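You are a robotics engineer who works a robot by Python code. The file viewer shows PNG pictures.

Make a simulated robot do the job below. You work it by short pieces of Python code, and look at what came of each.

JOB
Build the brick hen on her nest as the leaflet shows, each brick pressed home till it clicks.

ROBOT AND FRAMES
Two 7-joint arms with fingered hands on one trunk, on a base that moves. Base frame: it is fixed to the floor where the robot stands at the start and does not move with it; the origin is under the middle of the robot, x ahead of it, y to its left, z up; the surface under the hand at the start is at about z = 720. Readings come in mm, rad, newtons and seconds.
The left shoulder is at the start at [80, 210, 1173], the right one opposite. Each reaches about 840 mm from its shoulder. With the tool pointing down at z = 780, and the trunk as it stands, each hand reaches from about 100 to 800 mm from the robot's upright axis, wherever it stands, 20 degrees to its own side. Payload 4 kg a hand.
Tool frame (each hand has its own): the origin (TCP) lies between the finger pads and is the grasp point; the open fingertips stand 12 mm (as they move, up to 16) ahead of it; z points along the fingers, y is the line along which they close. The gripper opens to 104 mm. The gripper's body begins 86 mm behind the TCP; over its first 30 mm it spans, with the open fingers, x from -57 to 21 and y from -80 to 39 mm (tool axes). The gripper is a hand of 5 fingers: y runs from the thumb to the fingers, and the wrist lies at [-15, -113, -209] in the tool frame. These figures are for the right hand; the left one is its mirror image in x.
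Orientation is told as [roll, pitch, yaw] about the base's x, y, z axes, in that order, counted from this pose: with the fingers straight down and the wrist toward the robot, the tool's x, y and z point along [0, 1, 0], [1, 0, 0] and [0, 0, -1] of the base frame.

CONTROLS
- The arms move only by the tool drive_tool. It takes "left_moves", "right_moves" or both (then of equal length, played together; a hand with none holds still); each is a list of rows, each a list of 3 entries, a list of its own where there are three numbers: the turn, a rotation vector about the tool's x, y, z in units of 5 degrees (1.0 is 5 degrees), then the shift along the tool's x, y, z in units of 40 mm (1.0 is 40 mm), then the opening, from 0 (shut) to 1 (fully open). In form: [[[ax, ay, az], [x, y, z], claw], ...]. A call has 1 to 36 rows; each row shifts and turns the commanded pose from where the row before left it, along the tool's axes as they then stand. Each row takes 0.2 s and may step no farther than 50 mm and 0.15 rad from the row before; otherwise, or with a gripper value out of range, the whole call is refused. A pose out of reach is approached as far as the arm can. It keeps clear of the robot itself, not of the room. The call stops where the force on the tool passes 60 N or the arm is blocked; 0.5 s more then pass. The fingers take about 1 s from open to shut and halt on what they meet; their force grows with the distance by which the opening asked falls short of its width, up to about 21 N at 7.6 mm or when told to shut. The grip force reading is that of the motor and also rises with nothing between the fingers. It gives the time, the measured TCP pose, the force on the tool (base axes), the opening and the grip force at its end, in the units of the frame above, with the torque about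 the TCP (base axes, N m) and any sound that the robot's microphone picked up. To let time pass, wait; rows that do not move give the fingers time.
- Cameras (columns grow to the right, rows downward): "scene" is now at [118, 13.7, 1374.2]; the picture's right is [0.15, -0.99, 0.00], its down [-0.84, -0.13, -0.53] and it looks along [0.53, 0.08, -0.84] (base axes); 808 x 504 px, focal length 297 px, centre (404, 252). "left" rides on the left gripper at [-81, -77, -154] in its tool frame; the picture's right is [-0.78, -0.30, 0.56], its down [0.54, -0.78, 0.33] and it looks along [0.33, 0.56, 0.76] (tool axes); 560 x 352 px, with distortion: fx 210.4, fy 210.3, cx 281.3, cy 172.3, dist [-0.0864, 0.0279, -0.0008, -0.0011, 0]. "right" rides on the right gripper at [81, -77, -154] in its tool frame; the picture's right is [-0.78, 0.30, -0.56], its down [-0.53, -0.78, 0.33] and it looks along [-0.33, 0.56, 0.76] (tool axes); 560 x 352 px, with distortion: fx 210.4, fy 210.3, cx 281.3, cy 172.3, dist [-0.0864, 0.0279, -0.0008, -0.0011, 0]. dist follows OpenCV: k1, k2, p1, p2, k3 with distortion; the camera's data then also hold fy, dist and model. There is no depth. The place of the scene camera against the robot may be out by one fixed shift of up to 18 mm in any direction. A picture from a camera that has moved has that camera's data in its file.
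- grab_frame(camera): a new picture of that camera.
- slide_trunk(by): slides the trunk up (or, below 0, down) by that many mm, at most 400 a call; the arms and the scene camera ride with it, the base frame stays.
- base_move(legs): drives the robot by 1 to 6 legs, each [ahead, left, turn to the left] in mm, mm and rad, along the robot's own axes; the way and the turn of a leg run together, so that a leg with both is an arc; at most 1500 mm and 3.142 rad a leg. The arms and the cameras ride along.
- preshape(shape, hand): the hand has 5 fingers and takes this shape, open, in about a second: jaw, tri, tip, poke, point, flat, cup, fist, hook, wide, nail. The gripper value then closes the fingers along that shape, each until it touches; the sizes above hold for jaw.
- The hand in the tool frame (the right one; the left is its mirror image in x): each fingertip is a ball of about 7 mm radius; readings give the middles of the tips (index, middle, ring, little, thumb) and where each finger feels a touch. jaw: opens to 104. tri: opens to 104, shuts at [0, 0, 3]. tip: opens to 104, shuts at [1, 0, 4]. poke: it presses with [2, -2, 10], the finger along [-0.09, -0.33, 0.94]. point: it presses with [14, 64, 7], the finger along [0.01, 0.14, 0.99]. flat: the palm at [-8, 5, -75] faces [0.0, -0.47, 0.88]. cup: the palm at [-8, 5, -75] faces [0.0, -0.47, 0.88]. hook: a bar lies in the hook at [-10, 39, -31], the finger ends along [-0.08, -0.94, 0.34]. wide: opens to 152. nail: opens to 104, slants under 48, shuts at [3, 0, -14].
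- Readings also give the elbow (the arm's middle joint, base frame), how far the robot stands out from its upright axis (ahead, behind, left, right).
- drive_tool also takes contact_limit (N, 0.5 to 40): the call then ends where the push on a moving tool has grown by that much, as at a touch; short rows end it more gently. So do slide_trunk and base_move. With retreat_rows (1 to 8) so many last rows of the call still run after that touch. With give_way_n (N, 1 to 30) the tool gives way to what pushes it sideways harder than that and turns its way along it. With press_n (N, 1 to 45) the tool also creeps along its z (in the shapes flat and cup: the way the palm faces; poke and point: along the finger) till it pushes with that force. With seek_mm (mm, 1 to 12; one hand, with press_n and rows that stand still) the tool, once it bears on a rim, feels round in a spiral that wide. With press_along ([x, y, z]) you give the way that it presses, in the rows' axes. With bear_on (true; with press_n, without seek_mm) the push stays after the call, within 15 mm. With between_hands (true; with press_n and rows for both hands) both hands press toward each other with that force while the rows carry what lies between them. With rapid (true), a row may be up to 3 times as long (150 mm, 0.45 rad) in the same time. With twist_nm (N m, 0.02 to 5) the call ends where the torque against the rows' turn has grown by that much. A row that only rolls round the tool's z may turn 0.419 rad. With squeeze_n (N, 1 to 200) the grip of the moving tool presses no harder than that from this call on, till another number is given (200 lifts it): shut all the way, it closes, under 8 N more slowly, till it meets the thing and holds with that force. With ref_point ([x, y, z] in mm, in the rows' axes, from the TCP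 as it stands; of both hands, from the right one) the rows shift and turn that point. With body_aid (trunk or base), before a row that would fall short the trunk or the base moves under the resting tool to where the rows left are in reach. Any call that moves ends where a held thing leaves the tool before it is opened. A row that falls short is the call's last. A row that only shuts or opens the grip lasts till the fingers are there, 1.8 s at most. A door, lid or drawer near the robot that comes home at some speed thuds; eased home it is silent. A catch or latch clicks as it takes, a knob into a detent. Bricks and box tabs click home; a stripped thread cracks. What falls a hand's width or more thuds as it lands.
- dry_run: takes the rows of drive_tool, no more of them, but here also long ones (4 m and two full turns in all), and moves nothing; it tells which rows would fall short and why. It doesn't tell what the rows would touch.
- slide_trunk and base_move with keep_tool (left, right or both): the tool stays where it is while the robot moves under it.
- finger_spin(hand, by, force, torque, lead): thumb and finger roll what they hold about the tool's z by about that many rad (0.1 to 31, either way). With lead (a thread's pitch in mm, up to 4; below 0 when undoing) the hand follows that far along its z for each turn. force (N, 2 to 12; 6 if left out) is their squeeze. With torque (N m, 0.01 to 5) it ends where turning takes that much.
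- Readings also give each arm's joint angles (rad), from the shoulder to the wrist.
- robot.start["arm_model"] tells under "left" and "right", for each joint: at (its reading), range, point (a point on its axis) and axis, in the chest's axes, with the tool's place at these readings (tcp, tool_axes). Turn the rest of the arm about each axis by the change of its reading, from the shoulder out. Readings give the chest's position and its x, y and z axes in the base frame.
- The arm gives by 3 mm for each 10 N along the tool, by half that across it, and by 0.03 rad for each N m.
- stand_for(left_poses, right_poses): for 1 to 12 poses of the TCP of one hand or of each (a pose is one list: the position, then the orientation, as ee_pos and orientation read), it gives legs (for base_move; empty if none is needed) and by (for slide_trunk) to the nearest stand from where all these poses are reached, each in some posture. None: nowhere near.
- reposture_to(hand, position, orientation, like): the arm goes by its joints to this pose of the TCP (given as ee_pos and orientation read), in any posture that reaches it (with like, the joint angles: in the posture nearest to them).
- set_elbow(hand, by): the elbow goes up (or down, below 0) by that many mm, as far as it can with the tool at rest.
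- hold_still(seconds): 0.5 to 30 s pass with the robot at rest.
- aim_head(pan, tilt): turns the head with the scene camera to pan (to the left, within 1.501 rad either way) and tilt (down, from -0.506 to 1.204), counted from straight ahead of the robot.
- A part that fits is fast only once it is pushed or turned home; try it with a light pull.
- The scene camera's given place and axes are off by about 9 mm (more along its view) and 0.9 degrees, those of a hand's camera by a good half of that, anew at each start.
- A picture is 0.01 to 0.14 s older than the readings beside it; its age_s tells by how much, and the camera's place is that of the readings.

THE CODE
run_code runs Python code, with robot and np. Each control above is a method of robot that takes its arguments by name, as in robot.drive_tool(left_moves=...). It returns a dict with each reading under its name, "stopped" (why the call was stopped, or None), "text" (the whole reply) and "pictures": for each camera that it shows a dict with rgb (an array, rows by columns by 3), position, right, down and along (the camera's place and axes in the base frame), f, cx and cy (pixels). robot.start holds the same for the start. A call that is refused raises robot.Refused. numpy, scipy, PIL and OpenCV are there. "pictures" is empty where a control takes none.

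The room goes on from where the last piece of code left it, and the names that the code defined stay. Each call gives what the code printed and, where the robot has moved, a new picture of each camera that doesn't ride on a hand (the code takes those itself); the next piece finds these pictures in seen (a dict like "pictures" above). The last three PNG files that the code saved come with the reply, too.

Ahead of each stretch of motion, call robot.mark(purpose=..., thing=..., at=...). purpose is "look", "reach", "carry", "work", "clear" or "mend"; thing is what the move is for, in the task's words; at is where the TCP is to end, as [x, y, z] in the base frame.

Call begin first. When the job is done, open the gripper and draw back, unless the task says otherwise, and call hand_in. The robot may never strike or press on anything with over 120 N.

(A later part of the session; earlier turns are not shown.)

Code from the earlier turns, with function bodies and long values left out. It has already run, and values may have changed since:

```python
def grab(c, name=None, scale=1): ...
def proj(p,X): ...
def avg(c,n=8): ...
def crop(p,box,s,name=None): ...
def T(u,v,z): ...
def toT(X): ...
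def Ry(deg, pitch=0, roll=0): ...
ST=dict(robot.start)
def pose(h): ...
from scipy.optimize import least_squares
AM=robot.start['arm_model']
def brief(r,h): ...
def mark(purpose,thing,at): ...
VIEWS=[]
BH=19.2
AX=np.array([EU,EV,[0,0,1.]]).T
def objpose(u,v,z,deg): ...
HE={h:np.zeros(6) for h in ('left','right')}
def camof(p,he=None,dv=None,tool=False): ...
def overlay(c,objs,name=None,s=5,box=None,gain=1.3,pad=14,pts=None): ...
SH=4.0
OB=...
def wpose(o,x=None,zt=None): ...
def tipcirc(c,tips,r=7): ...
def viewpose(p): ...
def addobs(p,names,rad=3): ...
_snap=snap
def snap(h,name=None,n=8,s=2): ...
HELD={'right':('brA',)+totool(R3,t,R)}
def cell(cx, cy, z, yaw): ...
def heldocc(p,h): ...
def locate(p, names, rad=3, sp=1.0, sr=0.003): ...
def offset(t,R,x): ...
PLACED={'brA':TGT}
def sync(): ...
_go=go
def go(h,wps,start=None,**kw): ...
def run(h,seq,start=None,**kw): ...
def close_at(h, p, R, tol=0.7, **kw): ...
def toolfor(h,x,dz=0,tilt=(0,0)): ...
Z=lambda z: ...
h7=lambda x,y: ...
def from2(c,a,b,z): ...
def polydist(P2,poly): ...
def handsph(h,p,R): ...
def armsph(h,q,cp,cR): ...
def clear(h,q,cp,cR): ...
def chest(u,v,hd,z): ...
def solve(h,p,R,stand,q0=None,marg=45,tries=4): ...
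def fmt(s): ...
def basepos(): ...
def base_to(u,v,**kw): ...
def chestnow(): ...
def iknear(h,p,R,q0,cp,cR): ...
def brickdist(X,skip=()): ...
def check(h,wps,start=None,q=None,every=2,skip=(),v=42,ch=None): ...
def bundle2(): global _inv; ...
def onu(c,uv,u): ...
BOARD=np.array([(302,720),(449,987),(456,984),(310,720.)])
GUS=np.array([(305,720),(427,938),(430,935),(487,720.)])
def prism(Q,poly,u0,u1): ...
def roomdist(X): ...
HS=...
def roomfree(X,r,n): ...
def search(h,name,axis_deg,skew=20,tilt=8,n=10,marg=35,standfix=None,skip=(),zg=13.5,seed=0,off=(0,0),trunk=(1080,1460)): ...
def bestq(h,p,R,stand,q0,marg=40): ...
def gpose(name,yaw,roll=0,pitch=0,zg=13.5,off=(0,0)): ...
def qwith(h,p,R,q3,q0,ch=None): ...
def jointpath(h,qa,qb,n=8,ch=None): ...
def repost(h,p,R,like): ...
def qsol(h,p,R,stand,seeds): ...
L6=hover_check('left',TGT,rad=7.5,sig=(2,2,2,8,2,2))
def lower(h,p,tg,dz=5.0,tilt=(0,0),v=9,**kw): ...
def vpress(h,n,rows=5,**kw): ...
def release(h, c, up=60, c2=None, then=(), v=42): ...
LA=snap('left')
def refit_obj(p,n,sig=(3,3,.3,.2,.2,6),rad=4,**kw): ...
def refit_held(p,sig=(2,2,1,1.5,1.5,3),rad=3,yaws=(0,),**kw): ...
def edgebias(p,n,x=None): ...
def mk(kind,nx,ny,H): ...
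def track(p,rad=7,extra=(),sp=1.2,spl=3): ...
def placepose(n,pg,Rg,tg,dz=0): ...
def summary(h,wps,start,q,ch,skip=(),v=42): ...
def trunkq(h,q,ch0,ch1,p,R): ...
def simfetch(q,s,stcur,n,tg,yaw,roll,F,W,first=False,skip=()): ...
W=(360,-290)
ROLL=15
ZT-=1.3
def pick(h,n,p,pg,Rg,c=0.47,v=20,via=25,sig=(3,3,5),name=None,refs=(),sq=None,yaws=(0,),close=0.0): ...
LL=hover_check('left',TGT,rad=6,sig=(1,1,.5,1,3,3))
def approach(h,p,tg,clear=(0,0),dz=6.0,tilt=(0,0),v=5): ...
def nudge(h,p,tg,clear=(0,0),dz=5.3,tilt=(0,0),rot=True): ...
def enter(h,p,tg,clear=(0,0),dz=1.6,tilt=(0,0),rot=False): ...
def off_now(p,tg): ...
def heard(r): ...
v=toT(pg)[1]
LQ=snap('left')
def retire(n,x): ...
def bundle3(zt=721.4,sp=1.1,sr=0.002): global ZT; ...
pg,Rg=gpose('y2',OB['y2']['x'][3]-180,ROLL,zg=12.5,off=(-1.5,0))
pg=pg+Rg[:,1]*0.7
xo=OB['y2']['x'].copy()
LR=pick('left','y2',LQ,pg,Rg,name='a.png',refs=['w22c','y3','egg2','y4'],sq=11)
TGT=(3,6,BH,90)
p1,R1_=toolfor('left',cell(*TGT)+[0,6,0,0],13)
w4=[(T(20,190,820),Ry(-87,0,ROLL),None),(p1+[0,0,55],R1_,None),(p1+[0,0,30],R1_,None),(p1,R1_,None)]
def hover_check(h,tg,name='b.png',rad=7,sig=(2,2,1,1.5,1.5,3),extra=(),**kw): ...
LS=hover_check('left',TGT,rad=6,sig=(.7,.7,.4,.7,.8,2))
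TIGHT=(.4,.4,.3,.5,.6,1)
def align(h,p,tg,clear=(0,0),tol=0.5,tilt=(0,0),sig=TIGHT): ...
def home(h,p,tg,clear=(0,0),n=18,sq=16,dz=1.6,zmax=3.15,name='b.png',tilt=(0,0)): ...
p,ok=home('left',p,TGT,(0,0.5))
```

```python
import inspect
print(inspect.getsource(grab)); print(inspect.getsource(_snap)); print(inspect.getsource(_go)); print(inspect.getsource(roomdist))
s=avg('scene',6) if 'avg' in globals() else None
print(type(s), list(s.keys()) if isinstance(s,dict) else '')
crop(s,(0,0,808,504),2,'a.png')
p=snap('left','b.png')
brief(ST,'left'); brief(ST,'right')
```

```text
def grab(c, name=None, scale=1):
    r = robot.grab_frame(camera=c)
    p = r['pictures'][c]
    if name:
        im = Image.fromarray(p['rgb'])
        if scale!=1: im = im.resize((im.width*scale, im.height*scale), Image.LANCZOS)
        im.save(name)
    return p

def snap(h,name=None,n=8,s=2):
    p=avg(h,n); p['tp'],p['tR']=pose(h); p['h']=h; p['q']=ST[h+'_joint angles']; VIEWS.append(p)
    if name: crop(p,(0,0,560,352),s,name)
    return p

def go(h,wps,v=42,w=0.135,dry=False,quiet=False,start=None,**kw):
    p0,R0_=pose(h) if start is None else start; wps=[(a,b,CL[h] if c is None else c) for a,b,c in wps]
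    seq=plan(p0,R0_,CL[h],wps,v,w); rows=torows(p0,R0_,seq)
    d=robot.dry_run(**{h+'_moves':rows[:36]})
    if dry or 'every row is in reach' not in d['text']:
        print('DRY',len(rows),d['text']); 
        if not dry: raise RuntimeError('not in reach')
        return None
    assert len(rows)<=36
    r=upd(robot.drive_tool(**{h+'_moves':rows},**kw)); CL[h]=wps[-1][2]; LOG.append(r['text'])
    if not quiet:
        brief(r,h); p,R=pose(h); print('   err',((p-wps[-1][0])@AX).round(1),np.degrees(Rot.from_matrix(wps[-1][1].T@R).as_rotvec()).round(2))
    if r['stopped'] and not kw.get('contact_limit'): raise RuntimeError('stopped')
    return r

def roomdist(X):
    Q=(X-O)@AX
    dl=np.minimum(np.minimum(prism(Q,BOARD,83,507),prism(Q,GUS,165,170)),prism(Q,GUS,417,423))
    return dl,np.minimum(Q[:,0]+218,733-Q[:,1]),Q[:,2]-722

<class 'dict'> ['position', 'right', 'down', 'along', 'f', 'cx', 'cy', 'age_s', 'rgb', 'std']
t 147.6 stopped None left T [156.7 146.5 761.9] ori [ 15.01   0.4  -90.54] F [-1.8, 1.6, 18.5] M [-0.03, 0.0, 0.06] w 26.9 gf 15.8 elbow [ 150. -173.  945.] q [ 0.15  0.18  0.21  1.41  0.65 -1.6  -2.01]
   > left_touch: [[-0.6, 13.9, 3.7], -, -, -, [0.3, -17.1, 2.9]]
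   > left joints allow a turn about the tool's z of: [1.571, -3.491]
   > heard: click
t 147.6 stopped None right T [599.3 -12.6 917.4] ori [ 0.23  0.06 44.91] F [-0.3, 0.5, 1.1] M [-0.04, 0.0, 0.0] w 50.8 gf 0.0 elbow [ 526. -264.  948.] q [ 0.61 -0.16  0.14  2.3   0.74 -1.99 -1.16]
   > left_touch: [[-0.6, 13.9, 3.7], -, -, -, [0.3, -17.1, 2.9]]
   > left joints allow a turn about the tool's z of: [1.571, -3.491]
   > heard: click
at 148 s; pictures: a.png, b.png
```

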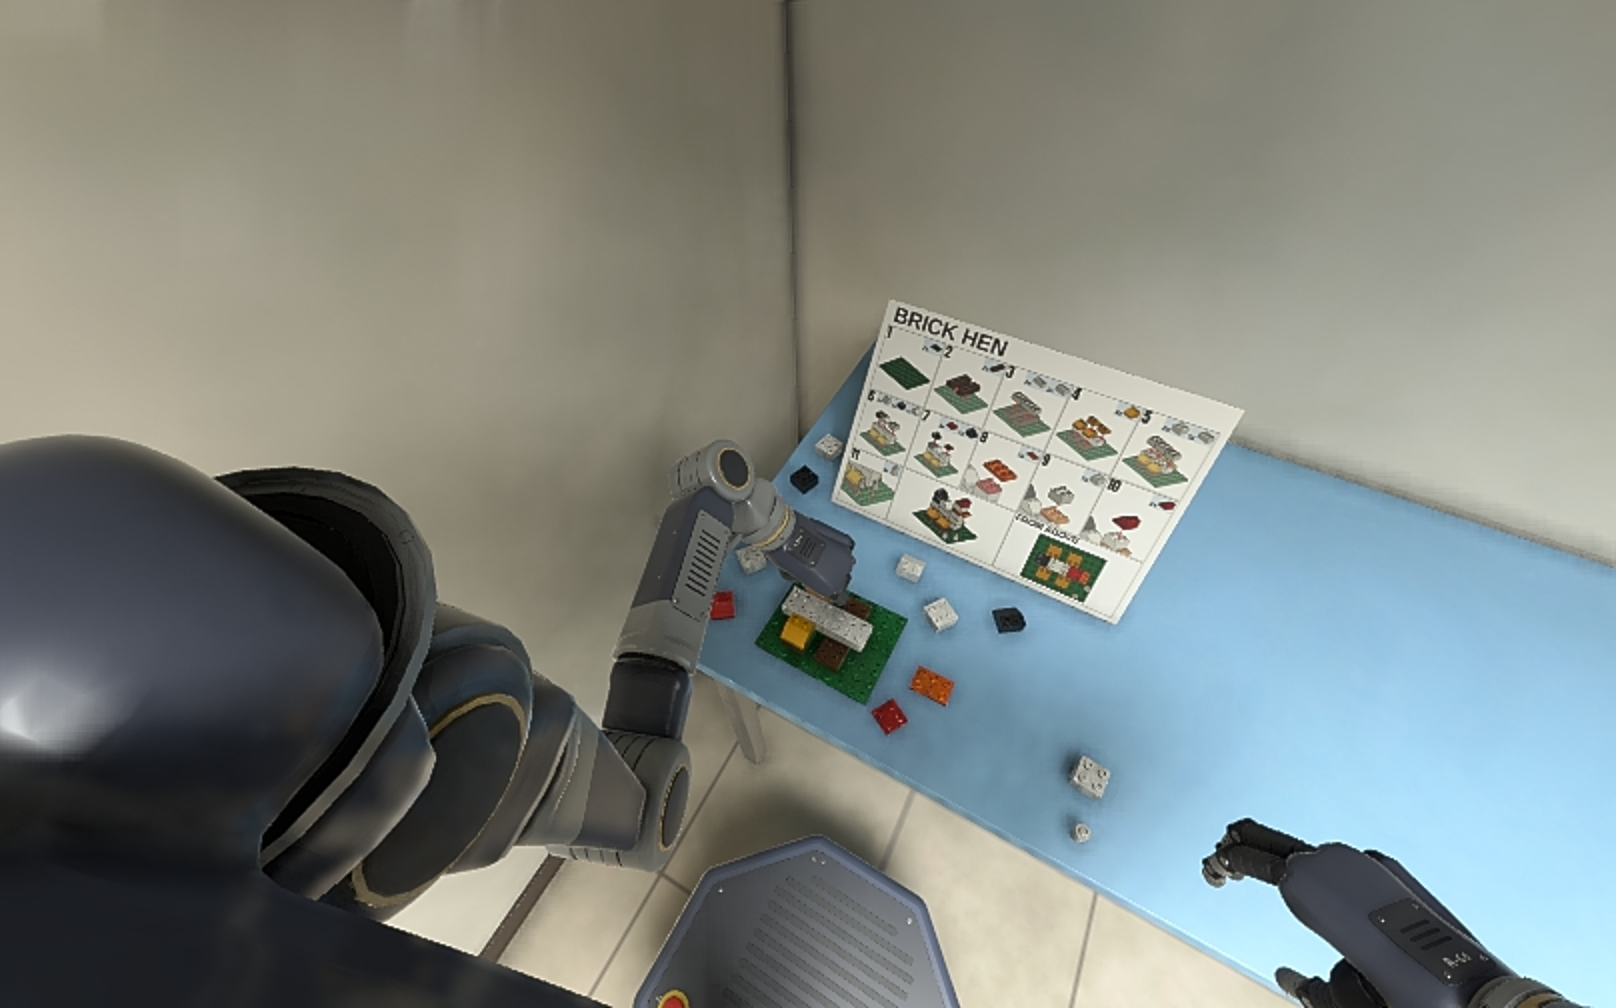

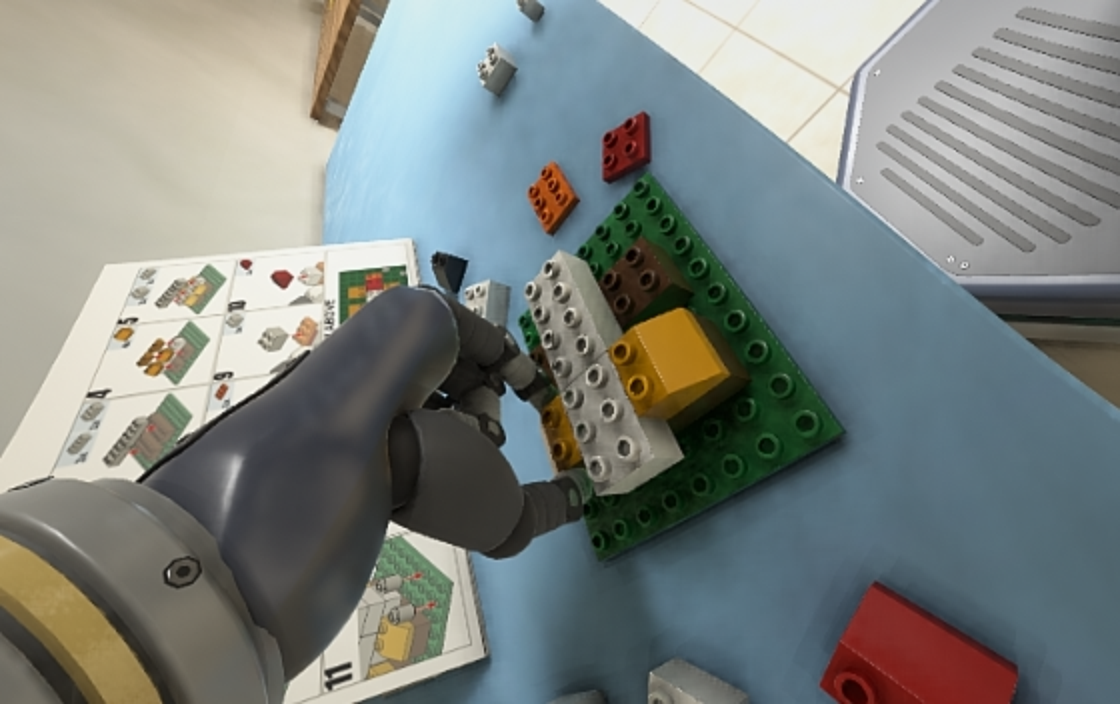

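```python
print(BOARD,GUS,AM['left']['range'],AM['right']['range'])
print(OB['blue']['m']['V'].min(0),OB['blue']['m']['V'].max(0), SH)
PLACED['y2']=TGT; sync()
nh=len(HS)
for yaw in (21.6,15,10,5):
    for roll in (-30,-35,-40,-45,-50):
        pg,Rg=gpose('y3',yaw,roll,zg=12.0,off=(-4,0))
        X,r=handsph('left',pg,Rg); a,b,c=roomfree(X,r,nh); bd,who=brickdist(X[2:],('y3',)); k=np.argmin(bd-r[2:])
        q,s=qsol('left',pg,Rg,(345,-18,0,1200),[np.array([0,.5,0,1.2,0,-1.2,-.5])])
        print(yaw,roll,'leaf %.0f(%d) tab %.0f brick %.0f(%d %s)'%(a.min(),a.argmin(),c.min(),(bd-r[2:])[k],k+2,who[k]),s)
```

```text
[[302. 720.]
 [449. 987.]
 [456. 984.]
 [310. 720.]] [[305. 720.]
 [427. 938.]
 [430. 935.]
 [487. 720.]] [[-1.8675, 1.8675], [-1.15192, 2.16421], [-2.56563, 2.56563], [0.03491, 2.56563], [-2.86234, 2.86234], [-2.00713, 2.00713], [-3.00197, 3.00197]] [[-1.8675, 1.8675], [-1.15192, 2.16421], [-2.56563, 2.56563], [0.03491, 2.56563], [-2.86234, 2.86234], [-2.00713, 2.00713], [-3.00197, 3.00197]]
[-15.65 -15.65   0.15] [15.65 15.65 19.1 ] 4.0
21.6 -30 leaf -3(17) tab 16 brick 7(9 blue) err 1/0.4 leaf -0 wall 120 lim 0.76 q [ 1.11  0.61 -1.43  1.23  0.71 -0.57  0.65] el [-25. 121. 953.]
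21.6 -35 leaf 11(17) tab 15 brick 4(9 blue) err 1/0.2 leaf 12 wall 121 lim 0.82 q [ 1.04  0.44 -1.11  1.2   0.81 -0.63  0.31] el [ 23. 108. 926.]
21.6 -40 leaf 24(17) tab 13 brick 2(9 blue) err 0/0.0 leaf 24 wall 122 lim 0.95 q [ 0.92  0.35 -0.81  1.16  0.91 -0.68  0.08] el [ 55. 106. 914.]
21.6 -45 leaf 23(18) tab 8 brick 1(7 blue) err 0/0.0 leaf 23 wall 123 lim 1.07 q [ 0.26  0.28  0.19  1.11  0.87 -0.85 -0.22] el [122. 127. 907.]
21.6 -50 leaf 23(18) tab 2 brick -1(7 blue) err 0/0.0 leaf 23 wall 123 lim 1.01 q [ 0.18  0.3   0.37  1.05  0.95 -0.9  -0.34] el [130. 135. 909.]
15 -30 leaf 14(17) tab 16 brick 4(9 blue) err 0/0.1 leaf 15 wall 116 lim 0.81 q [ 1.06  0.58 -1.29  1.17  0.89 -0.63  0.31] el [-13. 125. 947.]
15 -35 leaf 28(19) tab 15 brick 0(9 blue) err 0/0.0 leaf 28 wall 117 lim 1.09 q [ 0.78  0.38 -0.64  1.13  0.86 -0.79 -0.03] el [ 59. 123. 916.]
15 -40 leaf 27(18) tab 13 brick -3(9 blue) err 0/0.0 leaf 27 wall 117 lim 1.05 q [ 0.19  0.35  0.3   1.08  0.76 -0.96 -0.31] el [125. 147. 912.]
15 -45 leaf 27(18) tab 8 brick -4(9 blue) err 0/0.0 leaf 27 wall 118 lim 0.99 q [ 0.2   0.36  0.36  1.02  0.85 -0.99 -0.38] el [125. 152. 914.]
15 -50 leaf 30(18) tab 2 brick -6(12 blue) err 0/0.0 leaf 30 wall 119 lim 0.92 q [ 0.2   0.39  0.42  0.95  0.93 -1.03 -0.45] el [124. 158. 916.]
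10 -30 leaf 27(17) tab 16 brick 3(9 blue) err 0/0.0 leaf 27 wall 114 lim 1.00 q [ 0.87  0.46 -0.86  1.13  0.88 -0.79 -0.01] el [ 32. 131. 926.]
10 -35 leaf 29(18) tab 15 brick -1(9 blue) err 0/0.0 leaf 29 wall 114 lim 1.02 q [ 0.27  0.38  0.17  1.07  0.72 -0.99 -0.32] el [114. 153. 915.]
10 -40 leaf 29(18) tab 13 brick -5(9 blue) err 0/0.0 leaf 29 wall 115 lim 0.97 q [ 0.21  0.4   0.33  1.01  0.77 -1.04 -0.41] el [121. 162. 917.]
10 -45 leaf 31(18) tab 8 brick -9(9 blue) err 0/0.0 leaf 31 wall 115 lim 0.91 q [ 0.22  0.43  0.38  0.95  0.85 -1.07 -0.47] el [119. 169. 920.]
10 -50 leaf 37(18) tab 2 brick -9(9 blue) err 0/0.0 leaf 37 wall 115 lim 0.83 q [ 0.23  0.45  0.44  0.87  0.9  -1.11 -0.53] el [117. 177. 923.]
5 -30 leaf 31(18) tab 16 brick 2(10 blue) err 0/0.0 leaf 30 wall 112 lim 1.01 q [ 0.41  0.41 -0.09  1.07  0.73 -0.99 -0.31] el [ 93. 155. 917.]
5 -35 leaf 30(18) tab 15 brick -3(10 blue) err 0/0.0 leaf 30 wall 112 lim 0.93 q [ 0.22  0.44  0.29  1.01  0.71 -1.08 -0.45] el [117. 171. 921.]
5 -40 leaf 32(18) tab 13 brick -6(10 blue) err 0/0.0 leaf 32 wall 112 lim 0.90 q [ 0.23  0.46  0.35  0.94  0.77 -1.11 -0.51] el [115. 178. 924.]
5 -45 leaf 37(18) tab 8 brick -8(9 blue) err 0/0.0 leaf 37 wall 112 lim 0.83 q [ 0.25  0.49  0.4   0.86  0.83 -1.15 -0.56] el [113. 186. 927.]
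5 -50 leaf 45(18) tab 2 brick -9(12 blue) err 0/0.0 leaf 45 wall 108 lim 0.73 q [ 0.26  0.52  0.46  0.77  0.86 -1.19 -0.61] el [109. 195. 932.]
at 148 s; pictures: none, as the robot has not moved
```

```python
import time
t0=time.time()
for ax in (178.6,-1.4):
    print('axis',ax)
    res=search('right','y4',ax,skew=15,tilt=8,n=10,marg=35,zg=12,off=(-3,0),seed=3)
    globals()['RES%d'%(ax>0)]=res
print(time.time()-t0)
```

```text
axis 178.6
right cost 0.06 stand [ 455.  -19.   16. 1080.] err 0 hand 38(13) arm 35 wall 75 tab 8 y [-0.28 -0.96 -0.03] z [-0.78  0.25 -0.58]
     q [ 0.27  0.98 -0.98  0.66  1.86 -1.41 -2.86] el [650. 358. 904.] wr [483. 606. 871.]
right cost 0.06 stand [ 485.  -29.   21. 1093.] err 0 hand 38(13) arm 35 wall 75 tab 8 y [-0.28 -0.96 -0.03] z [-0.78  0.25 -0.58]
     q [ 0.29  0.96 -0.92  0.61  1.81 -1.39 -2.88] el [651. 360. 911.] wr [483. 606. 871.]
right cost 0.07 stand [ 480.  -45.   29. 1093.] err 0 hand 38(13) arm 35 wall 75 tab 8 y [-0.28 -0.96 -0.03] z [-0.78  0.25 -0.58]
     q [ 0.54  0.92 -0.96  0.72  1.8  -1.41 -2.85] el [649. 358. 902.] wr [483. 606. 871.]
axis -1.4
right cost 9.79 stand [ 651.  -56.   35. 1080.] err 3 hand 19(16) arm 24 wall 107 tab 4 y [-0.26  0.96 -0.08] z [-0.71 -0.25 -0.66]
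     q [ 0.46  1.04 -1.46  0.97  0.94 -0.41  1.3 ] el [761. 387. 926.] wr [485. 494. 874.]
right cost 10.41 stand [ 610.  -33.   23. 1080.] err 2 hand 18(16) arm 24 wall 107 tab 4 y [-0.26  0.96 -0.07] z [-0.71 -0.24 -0.66]
     q [ 0.26  0.96 -1.32  0.97  0.94 -0.45  1.14] el [757. 367. 905.] wr [486. 493. 872.]
right cost 11.99 stand [ 698.  -51.   32. 1080.] err 3 hand 17(16) arm 21 wall 107 tab 4 y [-0.27  0.96 -0.06] z [-0.72 -0.24 -0.65]
     q [ 0.07  0.88 -0.75  0.74  0.76 -0.51  0.91] el [742. 332. 878.] wr [488. 492. 868.]
22.1801118850708
at 148 s; pictures: none, as the robot has not moved
```

```python
def parts_cost(h,q,st,name,axis_deg,skew,tilt,marg,zg,off,skip=()):
    o=OB[name]['x']; a_=np.radians(o[3]); d=np.array([[np.cos(a_),-np.sin(a_)],[np.sin(a_),np.cos(a_)]])@off
    tgt=T(o[0]+d[0],o[1]+d[1],ZT+zg); ax=AX@np.array([-np.sin(np.radians(axis_deg)),np.cos(np.radians(axis_deg)),0]); lat=np.cross(ax,[0,0,1]); nh=len(HS)
    cp,cR=chest(*st); X,r,p,R,pts=armsph(h,q,cp,cR); a,b,c=roomfree(X,r,nh); y=R[:,1]; bd,_=brickdist(X[2:nh],(name,)+tuple(skip)); H=lambda z:np.maximum(0,z)
    res=np.r_[(p+R[:,2]*3-tgt)/1.5,H(abs(y[2])-np.sin(np.radians(tilt)))*100,H(np.cos(np.radians(skew))-y@ax)*200,H(marg-a)/8,H(marg-b)/8,H(8-c)/2,H(6-bd+r[2:nh])/2,0.08*(q-[0,.7,0,1.1,0,-1,0]),0.5*abs(y@lat)]
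    RT=AX.T@R
    txt='%s err %.0f hand %.0f(%d) arm %.0f wall %.0f tab %.0f brick %.0f y %s z %s\n     q %s el %s wr %s'%(h,np.linalg.norm(p+R[:,2]*3-tgt),a[:nh].min(),a[:nh].argmin(),a[nh:].min(),b.min(),c.min(),(bd-r[2:nh]).min(),RT[:,1].round(2),RT[:,2].round(2),q.round(2),toT(pts[3]).round(),toT(pts[5]).round())
    return res,txt,p,R
rg=np.array(AM['left']['range'])
def both(x0,zlo=1080,skew=15):
    lo=np.r_[rg[:,0]+.15,rg[:,0]+.15,340,-400,-70,zlo]; hi=np.r_[rg[:,1]-.15,rg[:,1]-.15,1000,10,70,1460]; lo[3]=lo[10]=0.45
    def f(x,txt=False):
        st=x[14:]; hd=np.radians(st[2]); col=st[1]-55*np.cos(hd)+100*abs(np.sin(hd))
        A=parts_cost('left',x[:7],st,'y3',21.6,skew,6,30,13,(-3,0)); B=parts_cost('right',x[7:14],st,'y4',178.6,skew,6,33,12,(-3,0))
        if txt: return A,B
        return np.r_[A[0],B[0],max(0,col+50)/3,(st-[350,-15,0,1173])/[1000,1000,200,500]]
    s=least_squares(f,np.clip(x0,lo+1e-3,hi-1e-3),bounds=(lo,hi),x_scale=[1]*14+[200,200,30,200],max_nfev=80); A,B=f(s.x,True)
    print('cost %.2f'%s.cost,'stand',s.x[14:].round()); print(A[1]); print(B[1]); return s.x,A,B
xr=RES1[0][0]
for ql in ([.3,.5,0,1,.7,-1,-.3],[1,.6,-1.3,1,.9,-.6,.3]):
    for zlo in (1080,1130):
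        out=both(np.r_[ql,xr],zlo)
```

```text
cost 1.93 stand [ 431.  -35.   21. 1080.]
left err 1 hand 23(17) arm 30 wall 122 tab 13 brick 4 y [-0.39  0.92 -0.03] z [ 0.62  0.23 -0.75]
     q [ 0.43  0.85 -0.87  0.93  1.14 -0.8   0.3 ] el [ 39. 104. 874.] wr [  8. 403. 889.]
right err 0 hand 41(13) arm 33 wall 68 tab 11 brick 126 y [-0.28 -0.96  0.01] z [-0.77  0.22 -0.6 ]
     q [ 0.49  1.03 -1.2   0.69  2.04 -1.43 -2.85] el [645. 366. 920.] wr [480. 613. 872.]
cost 5.24 stand [ 478.  -40.   26. 1130.]
left err 1 hand 24(17) arm 26 wall 123 tab 12 brick 4 y [-0.39  0.92 -0.03] z [ 0.62  0.24 -0.74]
     q [ 0.24  0.98 -0.87  0.45  1.59 -0.7  -0.18] el [ 90. 119. 952.] wr [  7. 400. 886.]
right err 1 hand 45(13) arm 18 wall 80 tab 10 brick 125 y [-0.29 -0.95 -0.07] z [-0.7   0.26 -0.67]
     q [ 0.44  1.02 -1.29  0.62  2.03 -1.27 -2.85] el [651. 377. 970.] wr [466. 602. 895.]
cost 1.92 stand [ 443.  -32.   20. 1080.]
left err 1 hand 23(17) arm 30 wall 122 tab 13 brick 4 y [-0.39  0.92 -0.04] z [ 0.62  0.23 -0.75]
     q [ 0.52  0.87 -0.96  0.94  1.22 -0.78  0.29] el [ 39. 104. 880.] wr [  8. 403. 889.]
right err 0 hand 40(13) arm 33 wall 70 tab 8 brick 126 y [-0.28 -0.96  0.  ] z [-0.78  0.23 -0.59]
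     q [ 0.4   0.99 -1.04  0.66  1.92 -1.44 -2.85] el [643. 360. 908.] wr [482. 611. 870.]
cost 4.15 stand [ 470.  -35.   23. 1130.]
left err 0 hand 27(19) arm 27 wall 113 tab 18 brick 5 y [-0.14  0.99  0.02] z [ 0.49  0.09 -0.87]
     q [ 0.31  1.13 -1.42  0.45  2.02 -0.7  -0.4 ] el [  54.  147. 1000.] wr [  4. 429. 909.]
right err 1 hand 45(13) arm 17 wall 80 tab 10 brick 125 y [-0.29 -0.95 -0.07] z [-0.69  0.27 -0.67]
     q [ 0.4   1.02 -1.29  0.62  2.03 -1.27 -2.85] el [649. 375. 970.] wr [466. 601. 895.]
at 148 s; pictures: none, as the robot has not moved
```

```python
stW=(359.4,-288,0,1240); S3=(350,-22,0,1240)
q=np.array(ST['left_joint angles']); s=pose('left')
YW,RL=11,-30
pg,Rg=gpose('y3',YW,RL,zg=13.5,off=(-3,0)); print(toT(pg))
dB=AX@[S3[0]-stW[0],S3[1]-stW[1],0]
P1=T(-8,555,805)
w1=[(s[0]+[0,0,60],s[1],.5),(T(70,200,840),Ry(-40,0,-5),.5),(P1-dB,Rg,.5)]
q1=summary('left',w1,s,q,chest(*stW),['y2','w23a','brA','w24','plate'])
hov=pg+AX@[-14,10,36]
w2=[(T(45,572,790),Rg,.5),(hov,Rg,.5)]
q2=summary('left',w2,(P1,Rg),q1,chest(*S3),['y3'])
q3=summary('left',[(pg+AX@[-2,2,18],Rg,.5),(pg,Rg,.5)],(hov,Rg),q2,chest(*S3),['y3'],v=10)
w4=[(pg+AX@[-5,8,32],Rg,0),(T(30,575,785),Rg,0),(T(-15,540,815),Rg,0),(T(-5,400,860),Rg,0)]
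q4=check('left',w4,(pg,Rg),q3,2,['y3'],ch=chest(*S3))
# right hand rides along
qr=np.array(ST['right_joint angles'])
for st in (stW,S3):
    X,r,a,b,pts=armsph('right',qr,*chest(*st)); d=roomfree(X,r,len(HS)); print('right',toT(a).round(),[x.min().round() for x in d],(brickdist(X)[0]-r).min().round())
```

```text
[102.7 562.1 737.5]
    err 0 leaf 73 wall 74 brick 35 body 124 lim 0.24(j6) step 0.12 q [ 0.27  0.59  0.6   0.99  0.46 -1.22 -0.57] el [120. -58. 982.]
    err 0 leaf 20 wall 81 brick 39 body 122 lim 0.82(j6) step 0.09 q [ 0.03  0.47  0.58  1.04  0.48 -1.02 -0.41] el [148. 180. 966.]
    err 0 leaf 13 wall 105 brick 5 body 120 lim 0.93(j4) step 0.02 q [ 0.    0.43  0.58  0.97  0.54 -0.92 -0.47] el [151. 168. 961.]
1 [ 69. 572. 776.] err 0 hand 21(18) arm 40 wall 104 tab 56 brick 35(2 blue) q [ 0.08  0.5   0.58  1.01  0.48 -1.05 -0.45] el [141. 188. 969.]
3 [  2. 552. 804.] err 0 hand 45(18) arm 94 wall 75 tab 84 brick 67(2 blue) q [ 0.24  0.55  0.59  1.03  0.47 -1.22 -0.54] el [117. 201. 977.]
5 [ -8. 480. 833.] err 0 hand 67(18) arm 142 wall 64 tab 113 brick 106(4 w22c) q [ 0.25  0.39  0.63  1.35  0.54 -1.42 -0.52] el [127. 158. 957.]
7 [ -6. 413. 856.] err 0 hand 74(1) arm 188 wall 66 tab 136 brick 113(32 w23a) q [ 0.27  0.24  0.67  1.6   0.63 -1.57 -0.5 ] el [138. 115. 945.]
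8 [ -5. 400. 860.] err 0 hand 73(1) arm 197 wall 67 tab 140 brick 112(32 w23a) q [ 0.27  0.21  0.68  1.65  0.65 -1.59 -0.5 ] el [140. 107. 944.]
right [600. -11. 916.] [np.float64(349.0), np.float64(674.0), np.float64(163.0)] 170.0
right [590. 255. 916.] [np.float64(120.0), np.float64(408.0), np.float64(163.0)] 142.0
at 148 s; pictures: none, as the robot has not moved
```

```python
s=pose('left'); q=np.array(ST['left_joint angles'])
qa=summary('left',[(s[0]+[0,0,60],s[1],.5)],s,q,chest(*stW),['y2','w23a','brA','w24','plate'])
for q3_ in (0.0,-0.4,-0.8):
    print('q3',q3_)
    qb=qwith('left',P1-dB,Rg,q3_,q1,chest(*stW)); jointpath('left',qa,qb,5,chest(*stW))
    q2=summary('left',w2,(P1,Rg),qb,chest(*S3),['y3'])
    q3=summary('left',[(pg+AX@[-2,2,18],Rg,.5),(pg,Rg,.5)],(hov,Rg),q2,chest(*S3),['y3'],v=10)
    q4=summary('left',w4,(pg,Rg),q3,chest(*S3),['y3'])
```

```text
err 0 leaf 155 wall 211 brick 31 body 124 lim 0.24(j6) step 0.09 q [ 0.15  0.22  0.21  1.58  0.65 -1.77 -1.88] el [ 147. -161.  943.]
q3 0.0
  0.20 [137. 178. 814.] hand 137 arm 260 wall 189 brick 39 el [ 138. -144.  947.]
  0.40 [113. 208. 809.] hand 101 arm 249 wall 164 brick 54 el [ 126. -128.  951.]
  0.60 [ 84. 237. 806.] hand 69 arm 246 wall 136 brick 50 el [ 111. -114.  957.]
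  0.80 [ 47. 265. 805.] hand 51 arm 250 wall 106 brick 47 el [  94. -103.  964.]
  1.00 [  1. 289. 805.] hand 82 arm 263 wall 74 brick 52 el [ 75. -95. 972.]
    err 0 leaf 20 wall 81 brick 39 body 142 lim 0.92(j6) step 0.07 q [ 0.4   0.43 -0.05  1.04  0.68 -0.93 -0.24] el [ 98. 156. 959.]
    err 0 leaf 19 wall 105 brick 5 body 139 lim 0.93(j4) step 0.02 q [ 0.38  0.39 -0.06  0.97  0.73 -0.83 -0.31] el [104. 147. 955.]
    err 0 leaf 21 wall 64 brick 21 body 134 lim 0.48(j6) step 0.16 q [ 0.78  0.17  0.09  1.65  0.74 -1.53 -0.42] el [120.  82. 941.]
q3 -0.4
  0.20 [146. 182. 819.] hand 136 arm 256 wall 195 brick 40 el [ 134. -144.  947.]
  0.40 [127. 216. 817.] hand 100 arm 243 wall 173 brick 55 el [ 115. -130.  952.]
  0.60 [ 98. 246. 814.] hand 66 arm 238 wall 146 brick 62 el [  93. -119.  959.]
  0.80 [ 57. 272. 811.] hand 43 arm 244 wall 113 brick 53 el [  68. -114.  967.]
  1.00 [  1. 289. 805.] hand 82 arm 263 wall 74 brick 52 el [  41. -114.  976.]
    err 0 leaf 20 wall 81 brick 39 body 159 lim 0.97(j4) step 0.07 q [ 0.64  0.45 -0.46  1.04  0.81 -0.85 -0.14] el [ 64. 146. 963.]
    err 0 leaf 22 wall 105 brick 5 body 154 lim 0.93(j4) step 0.02 q [ 0.62  0.41 -0.46  0.97  0.84 -0.76 -0.21] el [ 73. 138. 958.]
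    err 0 leaf 21 wall 64 brick 21 body 135 lim 0.52(j6) step 0.16 q [ 1.13  0.17 -0.31  1.65  0.8  -1.49 -0.38] el [108.  68. 942.]
q3 -0.8
  0.20 [156. 192. 827.] hand 134 arm 253 wall 202 brick 48 el [ 128. -141.  948.]
  0.40 [144. 230. 831.] hand 96 arm 236 wall 184 brick 68 el [ 102. -126.  955.]
  0.60 [116. 261. 829.] hand 63 arm 229 wall 158 brick 82 el [  72. -119.  964.]
  0.80 [ 69. 282. 821.] hand 35 arm 236 wall 121 brick 65 el [  38. -120.  976.]
  1.00 [  1. 289. 805.] hand 82 arm 263 wall 74 brick 52 el [   3. -130.  990.]
    err 0 leaf 20 wall 81 brick 39 body 180 lim 0.89(j1) step 0.07 q [ 0.85  0.53 -0.86  1.04  0.95 -0.76 -0.03] el [ 26. 140. 975.]
    err 0 leaf 22 wall 105 brick 5 body 174 lim 0.93(j4) step 0.02 q [ 0.82  0.48 -0.86  0.97  0.98 -0.67 -0.1 ] el [ 37. 134. 969.]
    err 0 leaf 21 wall 64 brick 21 body 137 lim 0.38(j1) step 0.16 q [ 1.49  0.22 -0.74  1.65  0.86 -1.43 -0.32] el [ 90.  50. 944.]
at 148 s; pictures: none, as the robot has not moved
```

```python
mark('clear','yellow slope',pose('left')[0]+[0,0,55])
release('left',0.45,55,0.54)
mark('reach','yellow slope',pg)
qb=qwith('left',P1-dB,Rg,-0.2,q1,chestnow())
repost('left',P1-dB,Rg,qb)
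p=snap('left','b.png'); print(chestnow()[0])
```

```text
t 149.5 stopped None left T [155.3 146.7 817.3] ori [ 14.5    0.34 -90.71] F [-0.4, 0.6, 0.8] M [0.0, -0.02, 0.01] w 55.5 gf 0.0 elbow [ 146. -165.  946.] q [ 0.15  0.22  0.2   1.56  0.65 -1.76 -1.89]
   > left joints allow a turn about the tool's z of: [3.316, -3.491]
t 151.8 stopped None left T [-7.000e-01  2.898e+02  8.046e+02] ori [-30.19   0.11  11.05] F [-0.4, 0.5, 0.4] M [0.0, 0.0, 0.01] w 56.2 gf 0.0 elbow [  61. -104.  975.] q [ 0.68  0.54 -0.16  0.99  0.8  -1.09 -0.37]
[  20.8  205.9 1241.9]
at 152 s; pictures: scene, b.png
```

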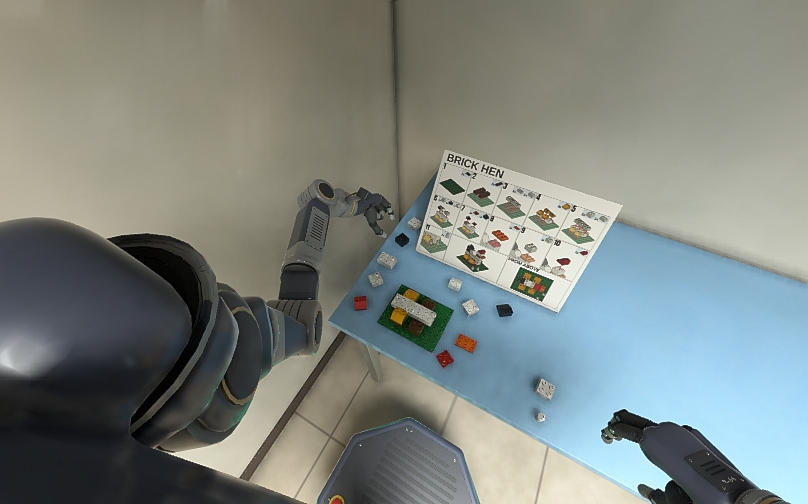

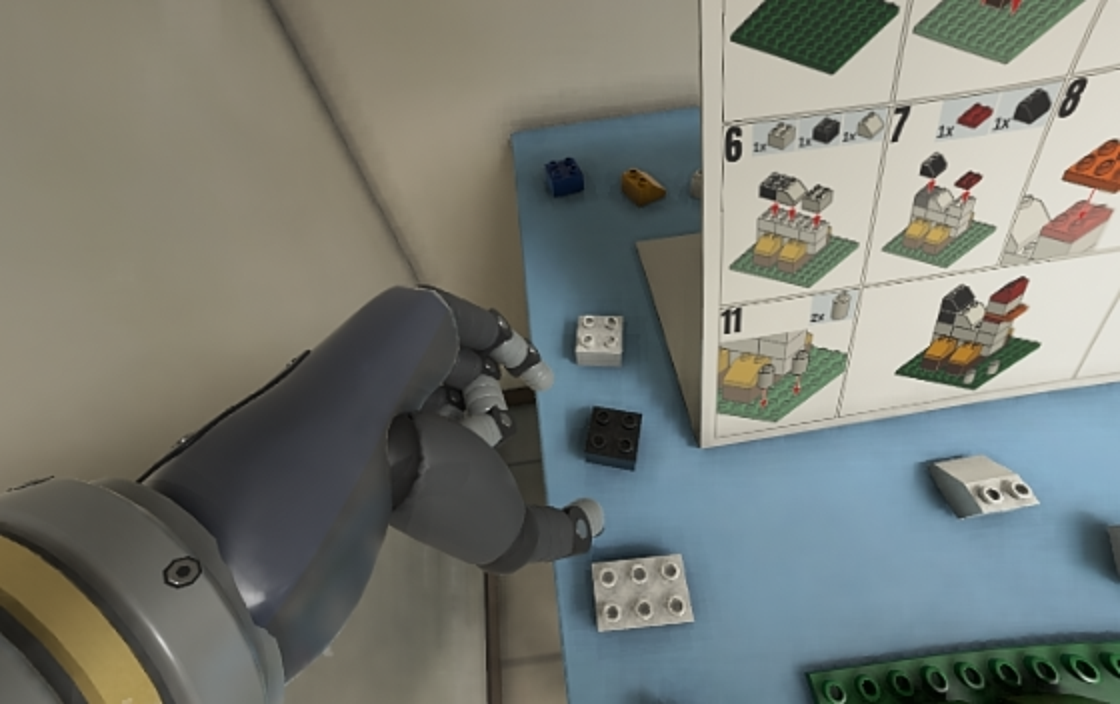

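```python
locate(p,['w22c','blk','w23b','wsl'],rad=4)
base_to(350,-22)
p=snap('left'); locate(p,['w22c','blue','y3'],rad=6,sp=3)
overlay(camof(p),[(OB[n]['m'],wpose(OB[n])) for n in ('y3','blue','egg2')],'b.png',s=5,pad=30)
print(toT(viewpose(p)[0]))
check('left',w2,viewpose(p),None,1,['y3'])
```

```text
{'w22c': 4, 'blk': 4, 'w23b': 6, 'wsl': 2}
{'w22c': 4, 'blk': 4, 'w23b': 6, 'wsl': 2}
  located: n 16 med 0.14 dv [ 2.5 -0.9  2.1] [ 0.02 -0.01  0.13]
base (array([351.9, -28.3]), np.float64(-0.5275510813012119)) stopped None
t 154.5 stopped None left T [ -4.9 553.6 804.7] ori [-30.19   0.06  10.65] F [-0.4, 0.4, 0.6] M [0.03, 0.02, 0.01] w 56.2 gf 0.0 elbow [ 50. 160. 974.] q [ 0.68  0.54 -0.16  0.99  0.8  -1.09 -0.37]
t 154.5 stopped None right T [590.2 251.1 917. ] ori [ 0.34  0.17 44.68] F [-0.1, 0.1, -0.8] M [0.0, 0.01, 0.0] w 50.8 gf 0.0 elbow [517.  -1. 950.] q [ 0.61 -0.16  0.14  2.3   0.74 -1.99 -1.17]
{'w22c': 0, 'blue': 4, 'y3': 2}
{'w22c': 0, 'blue': 4, 'y3': 2}
  located: n 6 med 0.14 dv [ 0.3  0.5 -1.3] [-0.04 -0.06  0.13]
[ -4.6 554.  803.4]
0 [ 12. 559. 799.] err 0 hand 40(18) arm 105 wall 83 tab 79 brick 59(2 blue) q [ 0.64  0.53 -0.17  0.98  0.79 -1.05 -0.35] el [ 58. 160. 974.]
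1 [ 44. 568. 789.] err 0 hand 21(18) arm 77 wall 108 tab 69 brick 47(2 blue) q [ 0.58  0.49 -0.19  1.    0.77 -0.98 -0.29] el [ 70. 158. 969.]
2 [ 77. 572. 778.] err 0 hand 20(18) arm 46 wall 104 tab 58 brick 39(2 blue) q [ 0.52  0.46 -0.21  1.01  0.75 -0.91 -0.23] el [ 80. 154. 965.]
3 [ 89. 572. 774.] err 0 hand 22(18) arm 35 wall 104 tab 54 brick 39(10 blue) q [ 0.5   0.45 -0.22  1.01  0.74 -0.89 -0.21] el [ 84. 152. 964.]
at 154 s; pictures: scene, b.png
```

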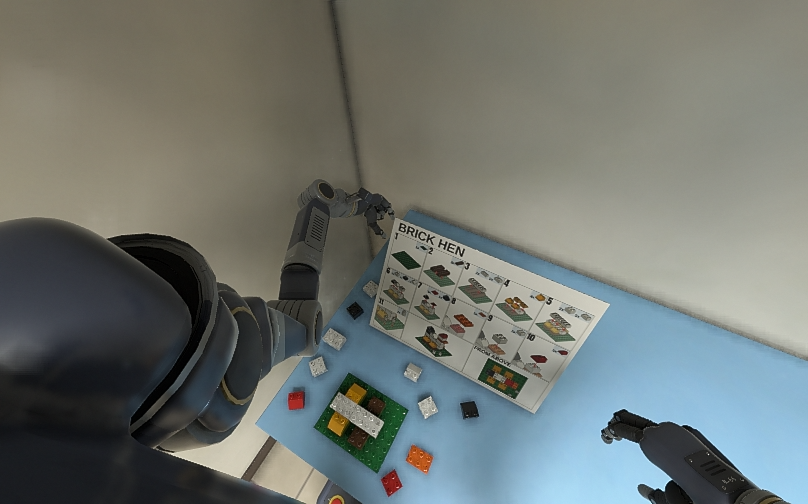

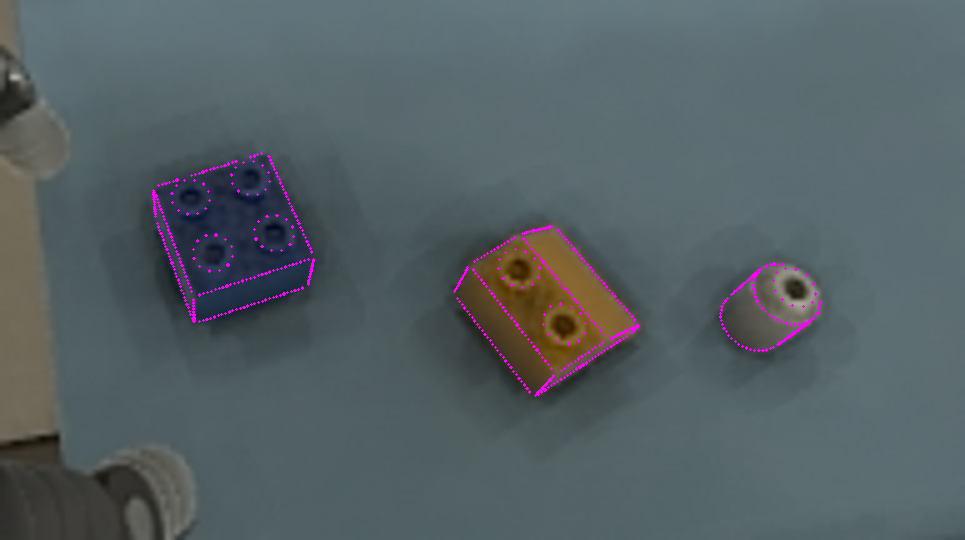

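```python
c=camof(p)
pts=[]
for a,b in [((83,302,720),(83,449,987)),((83,310,720),(83,456,984)),((83,456,984),(507,456,984)),((167,487,720),(167,430,935)),((83,496,722),(507,496,722))]:
    for s_ in np.linspace(0,1,40):
        X=T(*(np.array(a)*(1-s_)+np.array(b)*s_))
        d=X-c['position']
        if d@c['along']/np.linalg.norm(d)>0.5: pts.append(proj(c,X))
overlay(c,[(OB[n]['m'],wpose(OB[n])) for n in ('y3','y4')],'b.png',s=2,box=(0,0,560,352),pts=pts); print(toT(c['position']))
```

```text
[  5.7 482.7 983.9]
at 154 s; pictures: b.png
```

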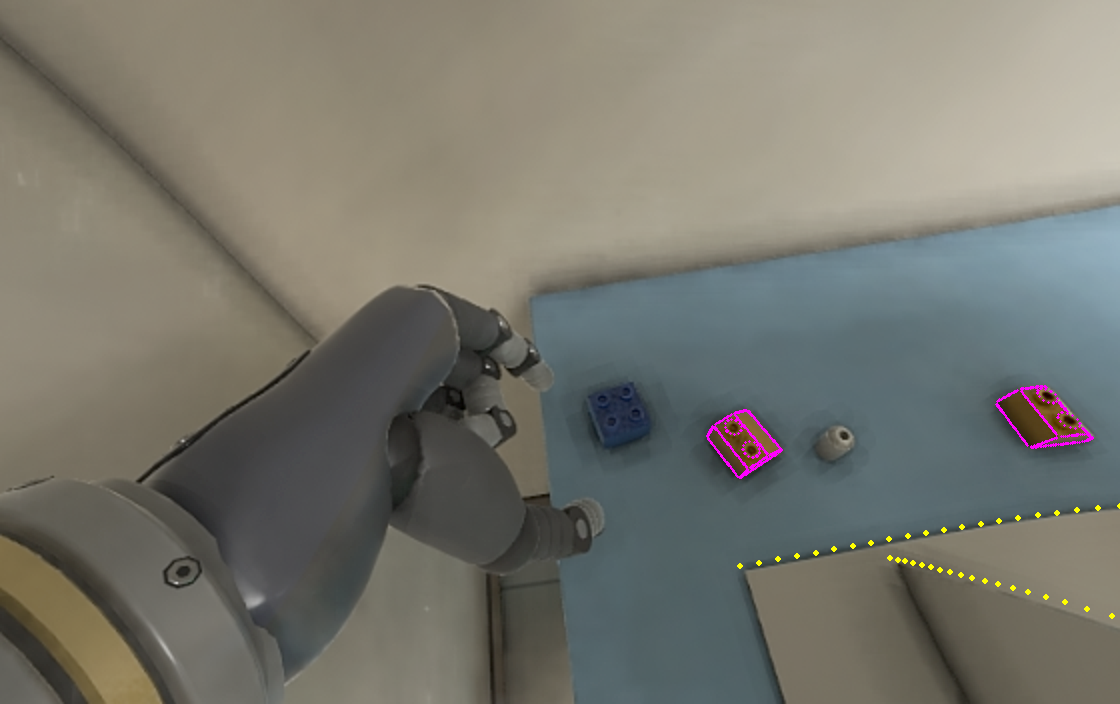

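```python
for n in ('y3','blue','egg2','y4'): refit_obj(p,n,rad=3)
pg,Rg=gpose('y3',YW+1,RL,zg=13.5,off=(-3,0)); hov=pg+AX@[-12,9,33]
go('left',[(T(45,574,788),Rg,.54),(hov,Rg,.52)],start=viewpose(p),v=34)
p=snap('left','a.png'); locate(p,['blue','y3','egg2'],rad=4,sp=2); refit_obj(p,'y3',rad=2)
overlay(camof(p),[(OB[n]['m'],wpose(OB[n])) for n in ('y3','blue','egg2')],'b.png',s=5,pad=30,pts=tipcirc(camof(p),p['tips']@viewpose(p)[1].T+viewpose(p)[0]))
print(toT(viewpose(p)[0]),p['tips'])
```

```text
fit: studs 2 med 0.04 edges 137 med 0.21 d [-0.2 -0.2  0. ] [ 0.  -0.  -0.7] sd [0.2  0.15 0.3 ] [0.19 0.19 0.67]
   y3 [106.8 563.3   0.   21. ] was [106.9 563.5   0.   21.6]
  fit: studs 4 med 0.06 edges 113 med 0.20 d [ 0.1  0.1 -0. ] [-0.   0.   0.9] sd [0.14 0.21 0.3 ] [0.2  0.19 0.58]
   blue [ 32.  593.1   0.   10.9] was [ 32. 593.   0.  10.]
  fit: studs 1 med 0.05 edges 52 med 0.19 d [ 0.  -0.2  0. ] [0.  0.  0.4] sd [0.32 0.21 0.3 ] [0.2  0.2  5.66]
   egg2 [1.584e+02 5.524e+02 0.000e+00 4.000e-01] was [158.4 552.6   0.   -0. ]
  fit: studs 2 med 0.15 edges 102 med 0.20 d [ 0.1  0.1 -0. ] [ 0.   0.1 -0.1] sd [0.38 0.21 0.29] [0.19 0.19 0.8 ]
   y4 [297.3 547.6   0.   -1.6] was [297.1 547.5   0.   -1.4]
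t 155.9 stopped None left T [ 90.1 570.6 770.3] ori [-30.14   0.11  11.91] F [0.3, 0.8, -0.1] M [-0.01, -0.02, 0.02] w 54.9 gf 0.0 elbow [ 88. 145. 962.] q [ 0.49  0.42 -0.2   1.04  0.72 -0.88 -0.19]
   > left joints allow a turn about the tool's z of: [1.047, -1.92]
   err [-0.5 -0.3 -0.2] [ 0.15 -0.14  0.02]
{'blue': 1, 'y3': 2, 'egg2': 1}
{'blue': 0, 'y3': 2, 'egg2': 1}
  located: n 3 med 0.04 dv [ 0.2 -0.3 -0.1] [-0.    0.   -0.04]
  fit: studs 2 med 0.12 edges 115 med 0.11 d [-0.2  0.2  0.1] [ 0.  -0.   1.1] sd [0.13 0.15 0.29] [0.19 0.19 0.59]
   y3 [106.6 563.4   0.   22.1] was [106.8 563.3   0.   21. ]
[ 90.3 570.3 770.2] [[  0.3  33.4   3.8]
 [  8.3  -4.  -46.6]
 [ 24.7  -6.7 -55.1]
 [ 36.3  -8.3 -62.2]
 [  0.6 -35.7   4. ]]
at 156 s; pictures: scene, a.png, b.png
```

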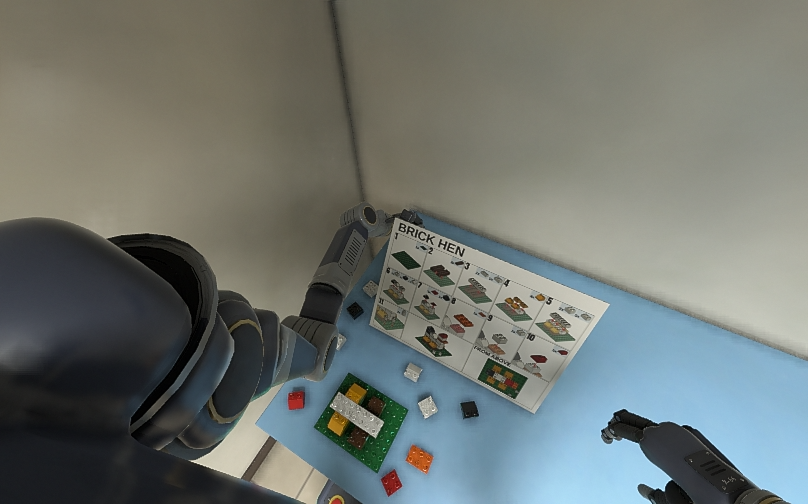

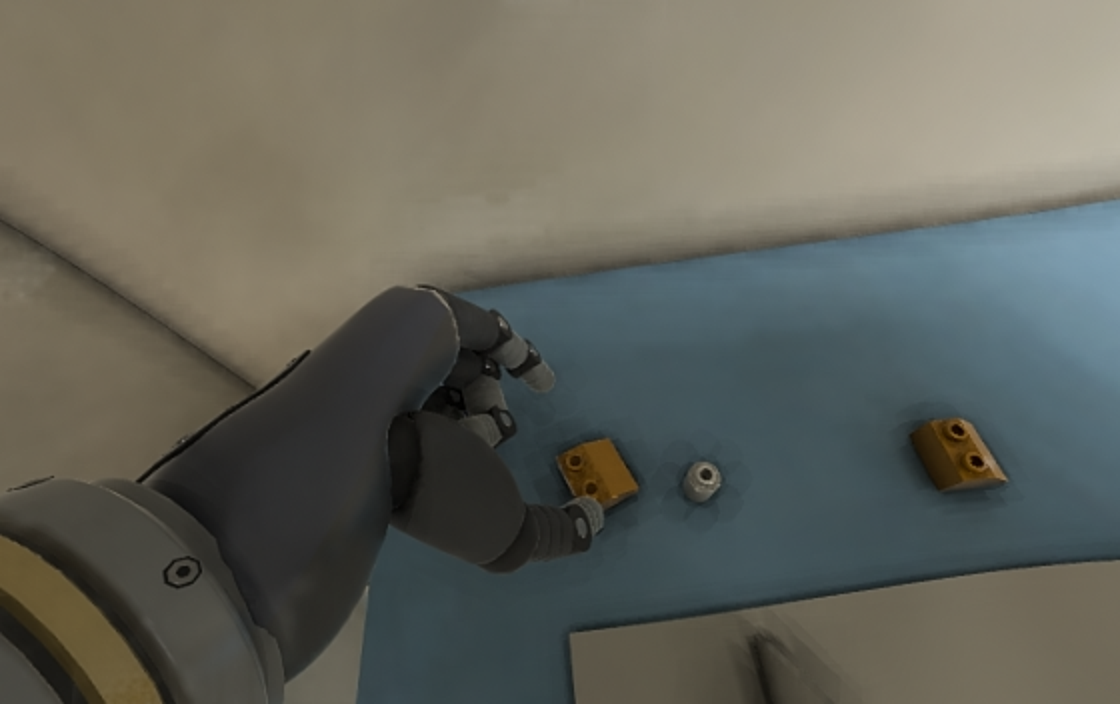

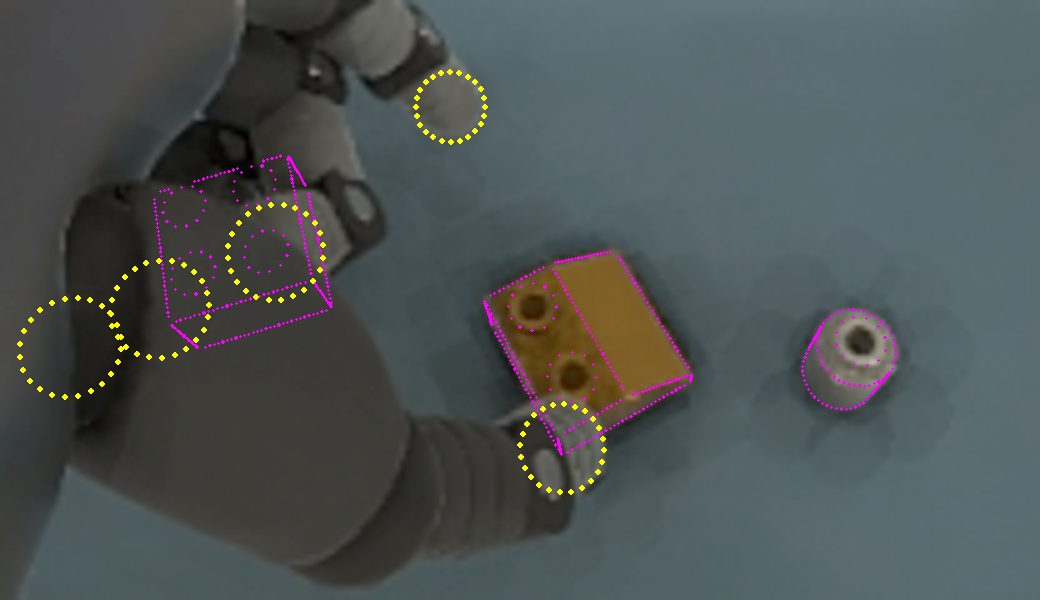

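```python
OB['y3']['x'][3]=21.7
pg,Rg=gpose('y3',YW+1,RL,zg=13.2,off=(-3,0)); X3=OB['y3']['x'].copy()
q_=pick('left','y3',p,pg,Rg,c=0.49,v=16,via=13,name='b.png',refs=('egg2','y4'),sq=10,yaws=(0,))
print(toT(viewpose(q_)[0]))
```

```text
t 156.9 stopped None left T [101.8 562.1 739.4] ori [-30.14   0.11  11.91] F [-0.1, 0.0, 0.5] M [0.02, -0.03, -0.03] w 51.5 gf 0.0 elbow [ 90. 142. 959.] q [ 0.47  0.39 -0.2   0.97  0.76 -0.8  -0.25]
   > left joints allow a turn about the tool's z of: [0.873, -1.92]
t 158.6 stopped None left T [101.7 562.1 739.8] ori [-30.14   0.11  11.91] F [-0.7, -0.6, 1.0] M [-0.01, -0.01, -0.01] w 26.2 gf 9.7 elbow [ 90. 142. 959.] q [ 0.47  0.39 -0.2   0.98  0.76 -0.8  -0.25]
   > left_touch: [[-0.4, 13.7, 4.6], -, -, -, [0.8, -18.4, 2.0]]
   > left joints allow a turn about the tool's z of: [0.873, -1.92]
   tips [[-0.6, 18.0, 3.6], [7.8, -2.9, -52.0], [25.2, -7.2, -59.4], [36.1, -7.7, -66.0], [-0.2, -23.0, 3.1]]
{'egg2': 1, 'y4': 2}
{'egg2': 1, 'y4': 2}
  located: n 3 med 0.06 dv [ 0.2 -0.1 -1.1] [0.   0.07 0.08]
  fit: studs 2 med 0.17 edges 115 med 0.19 d [-0.8 -2.2  1.3] [-0.   0.2 -1.6] sd [0.16 0.39 0.9 ] [0.56 0.45 0.48]
  held y3 in tool [ 4.19 -1.97 16.13] world T [106.6 561.  722.6] rpy [-0.    0.16 20.11]
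[101.9 562.  738.7]
at 159 s; pictures: scene, b.png
```

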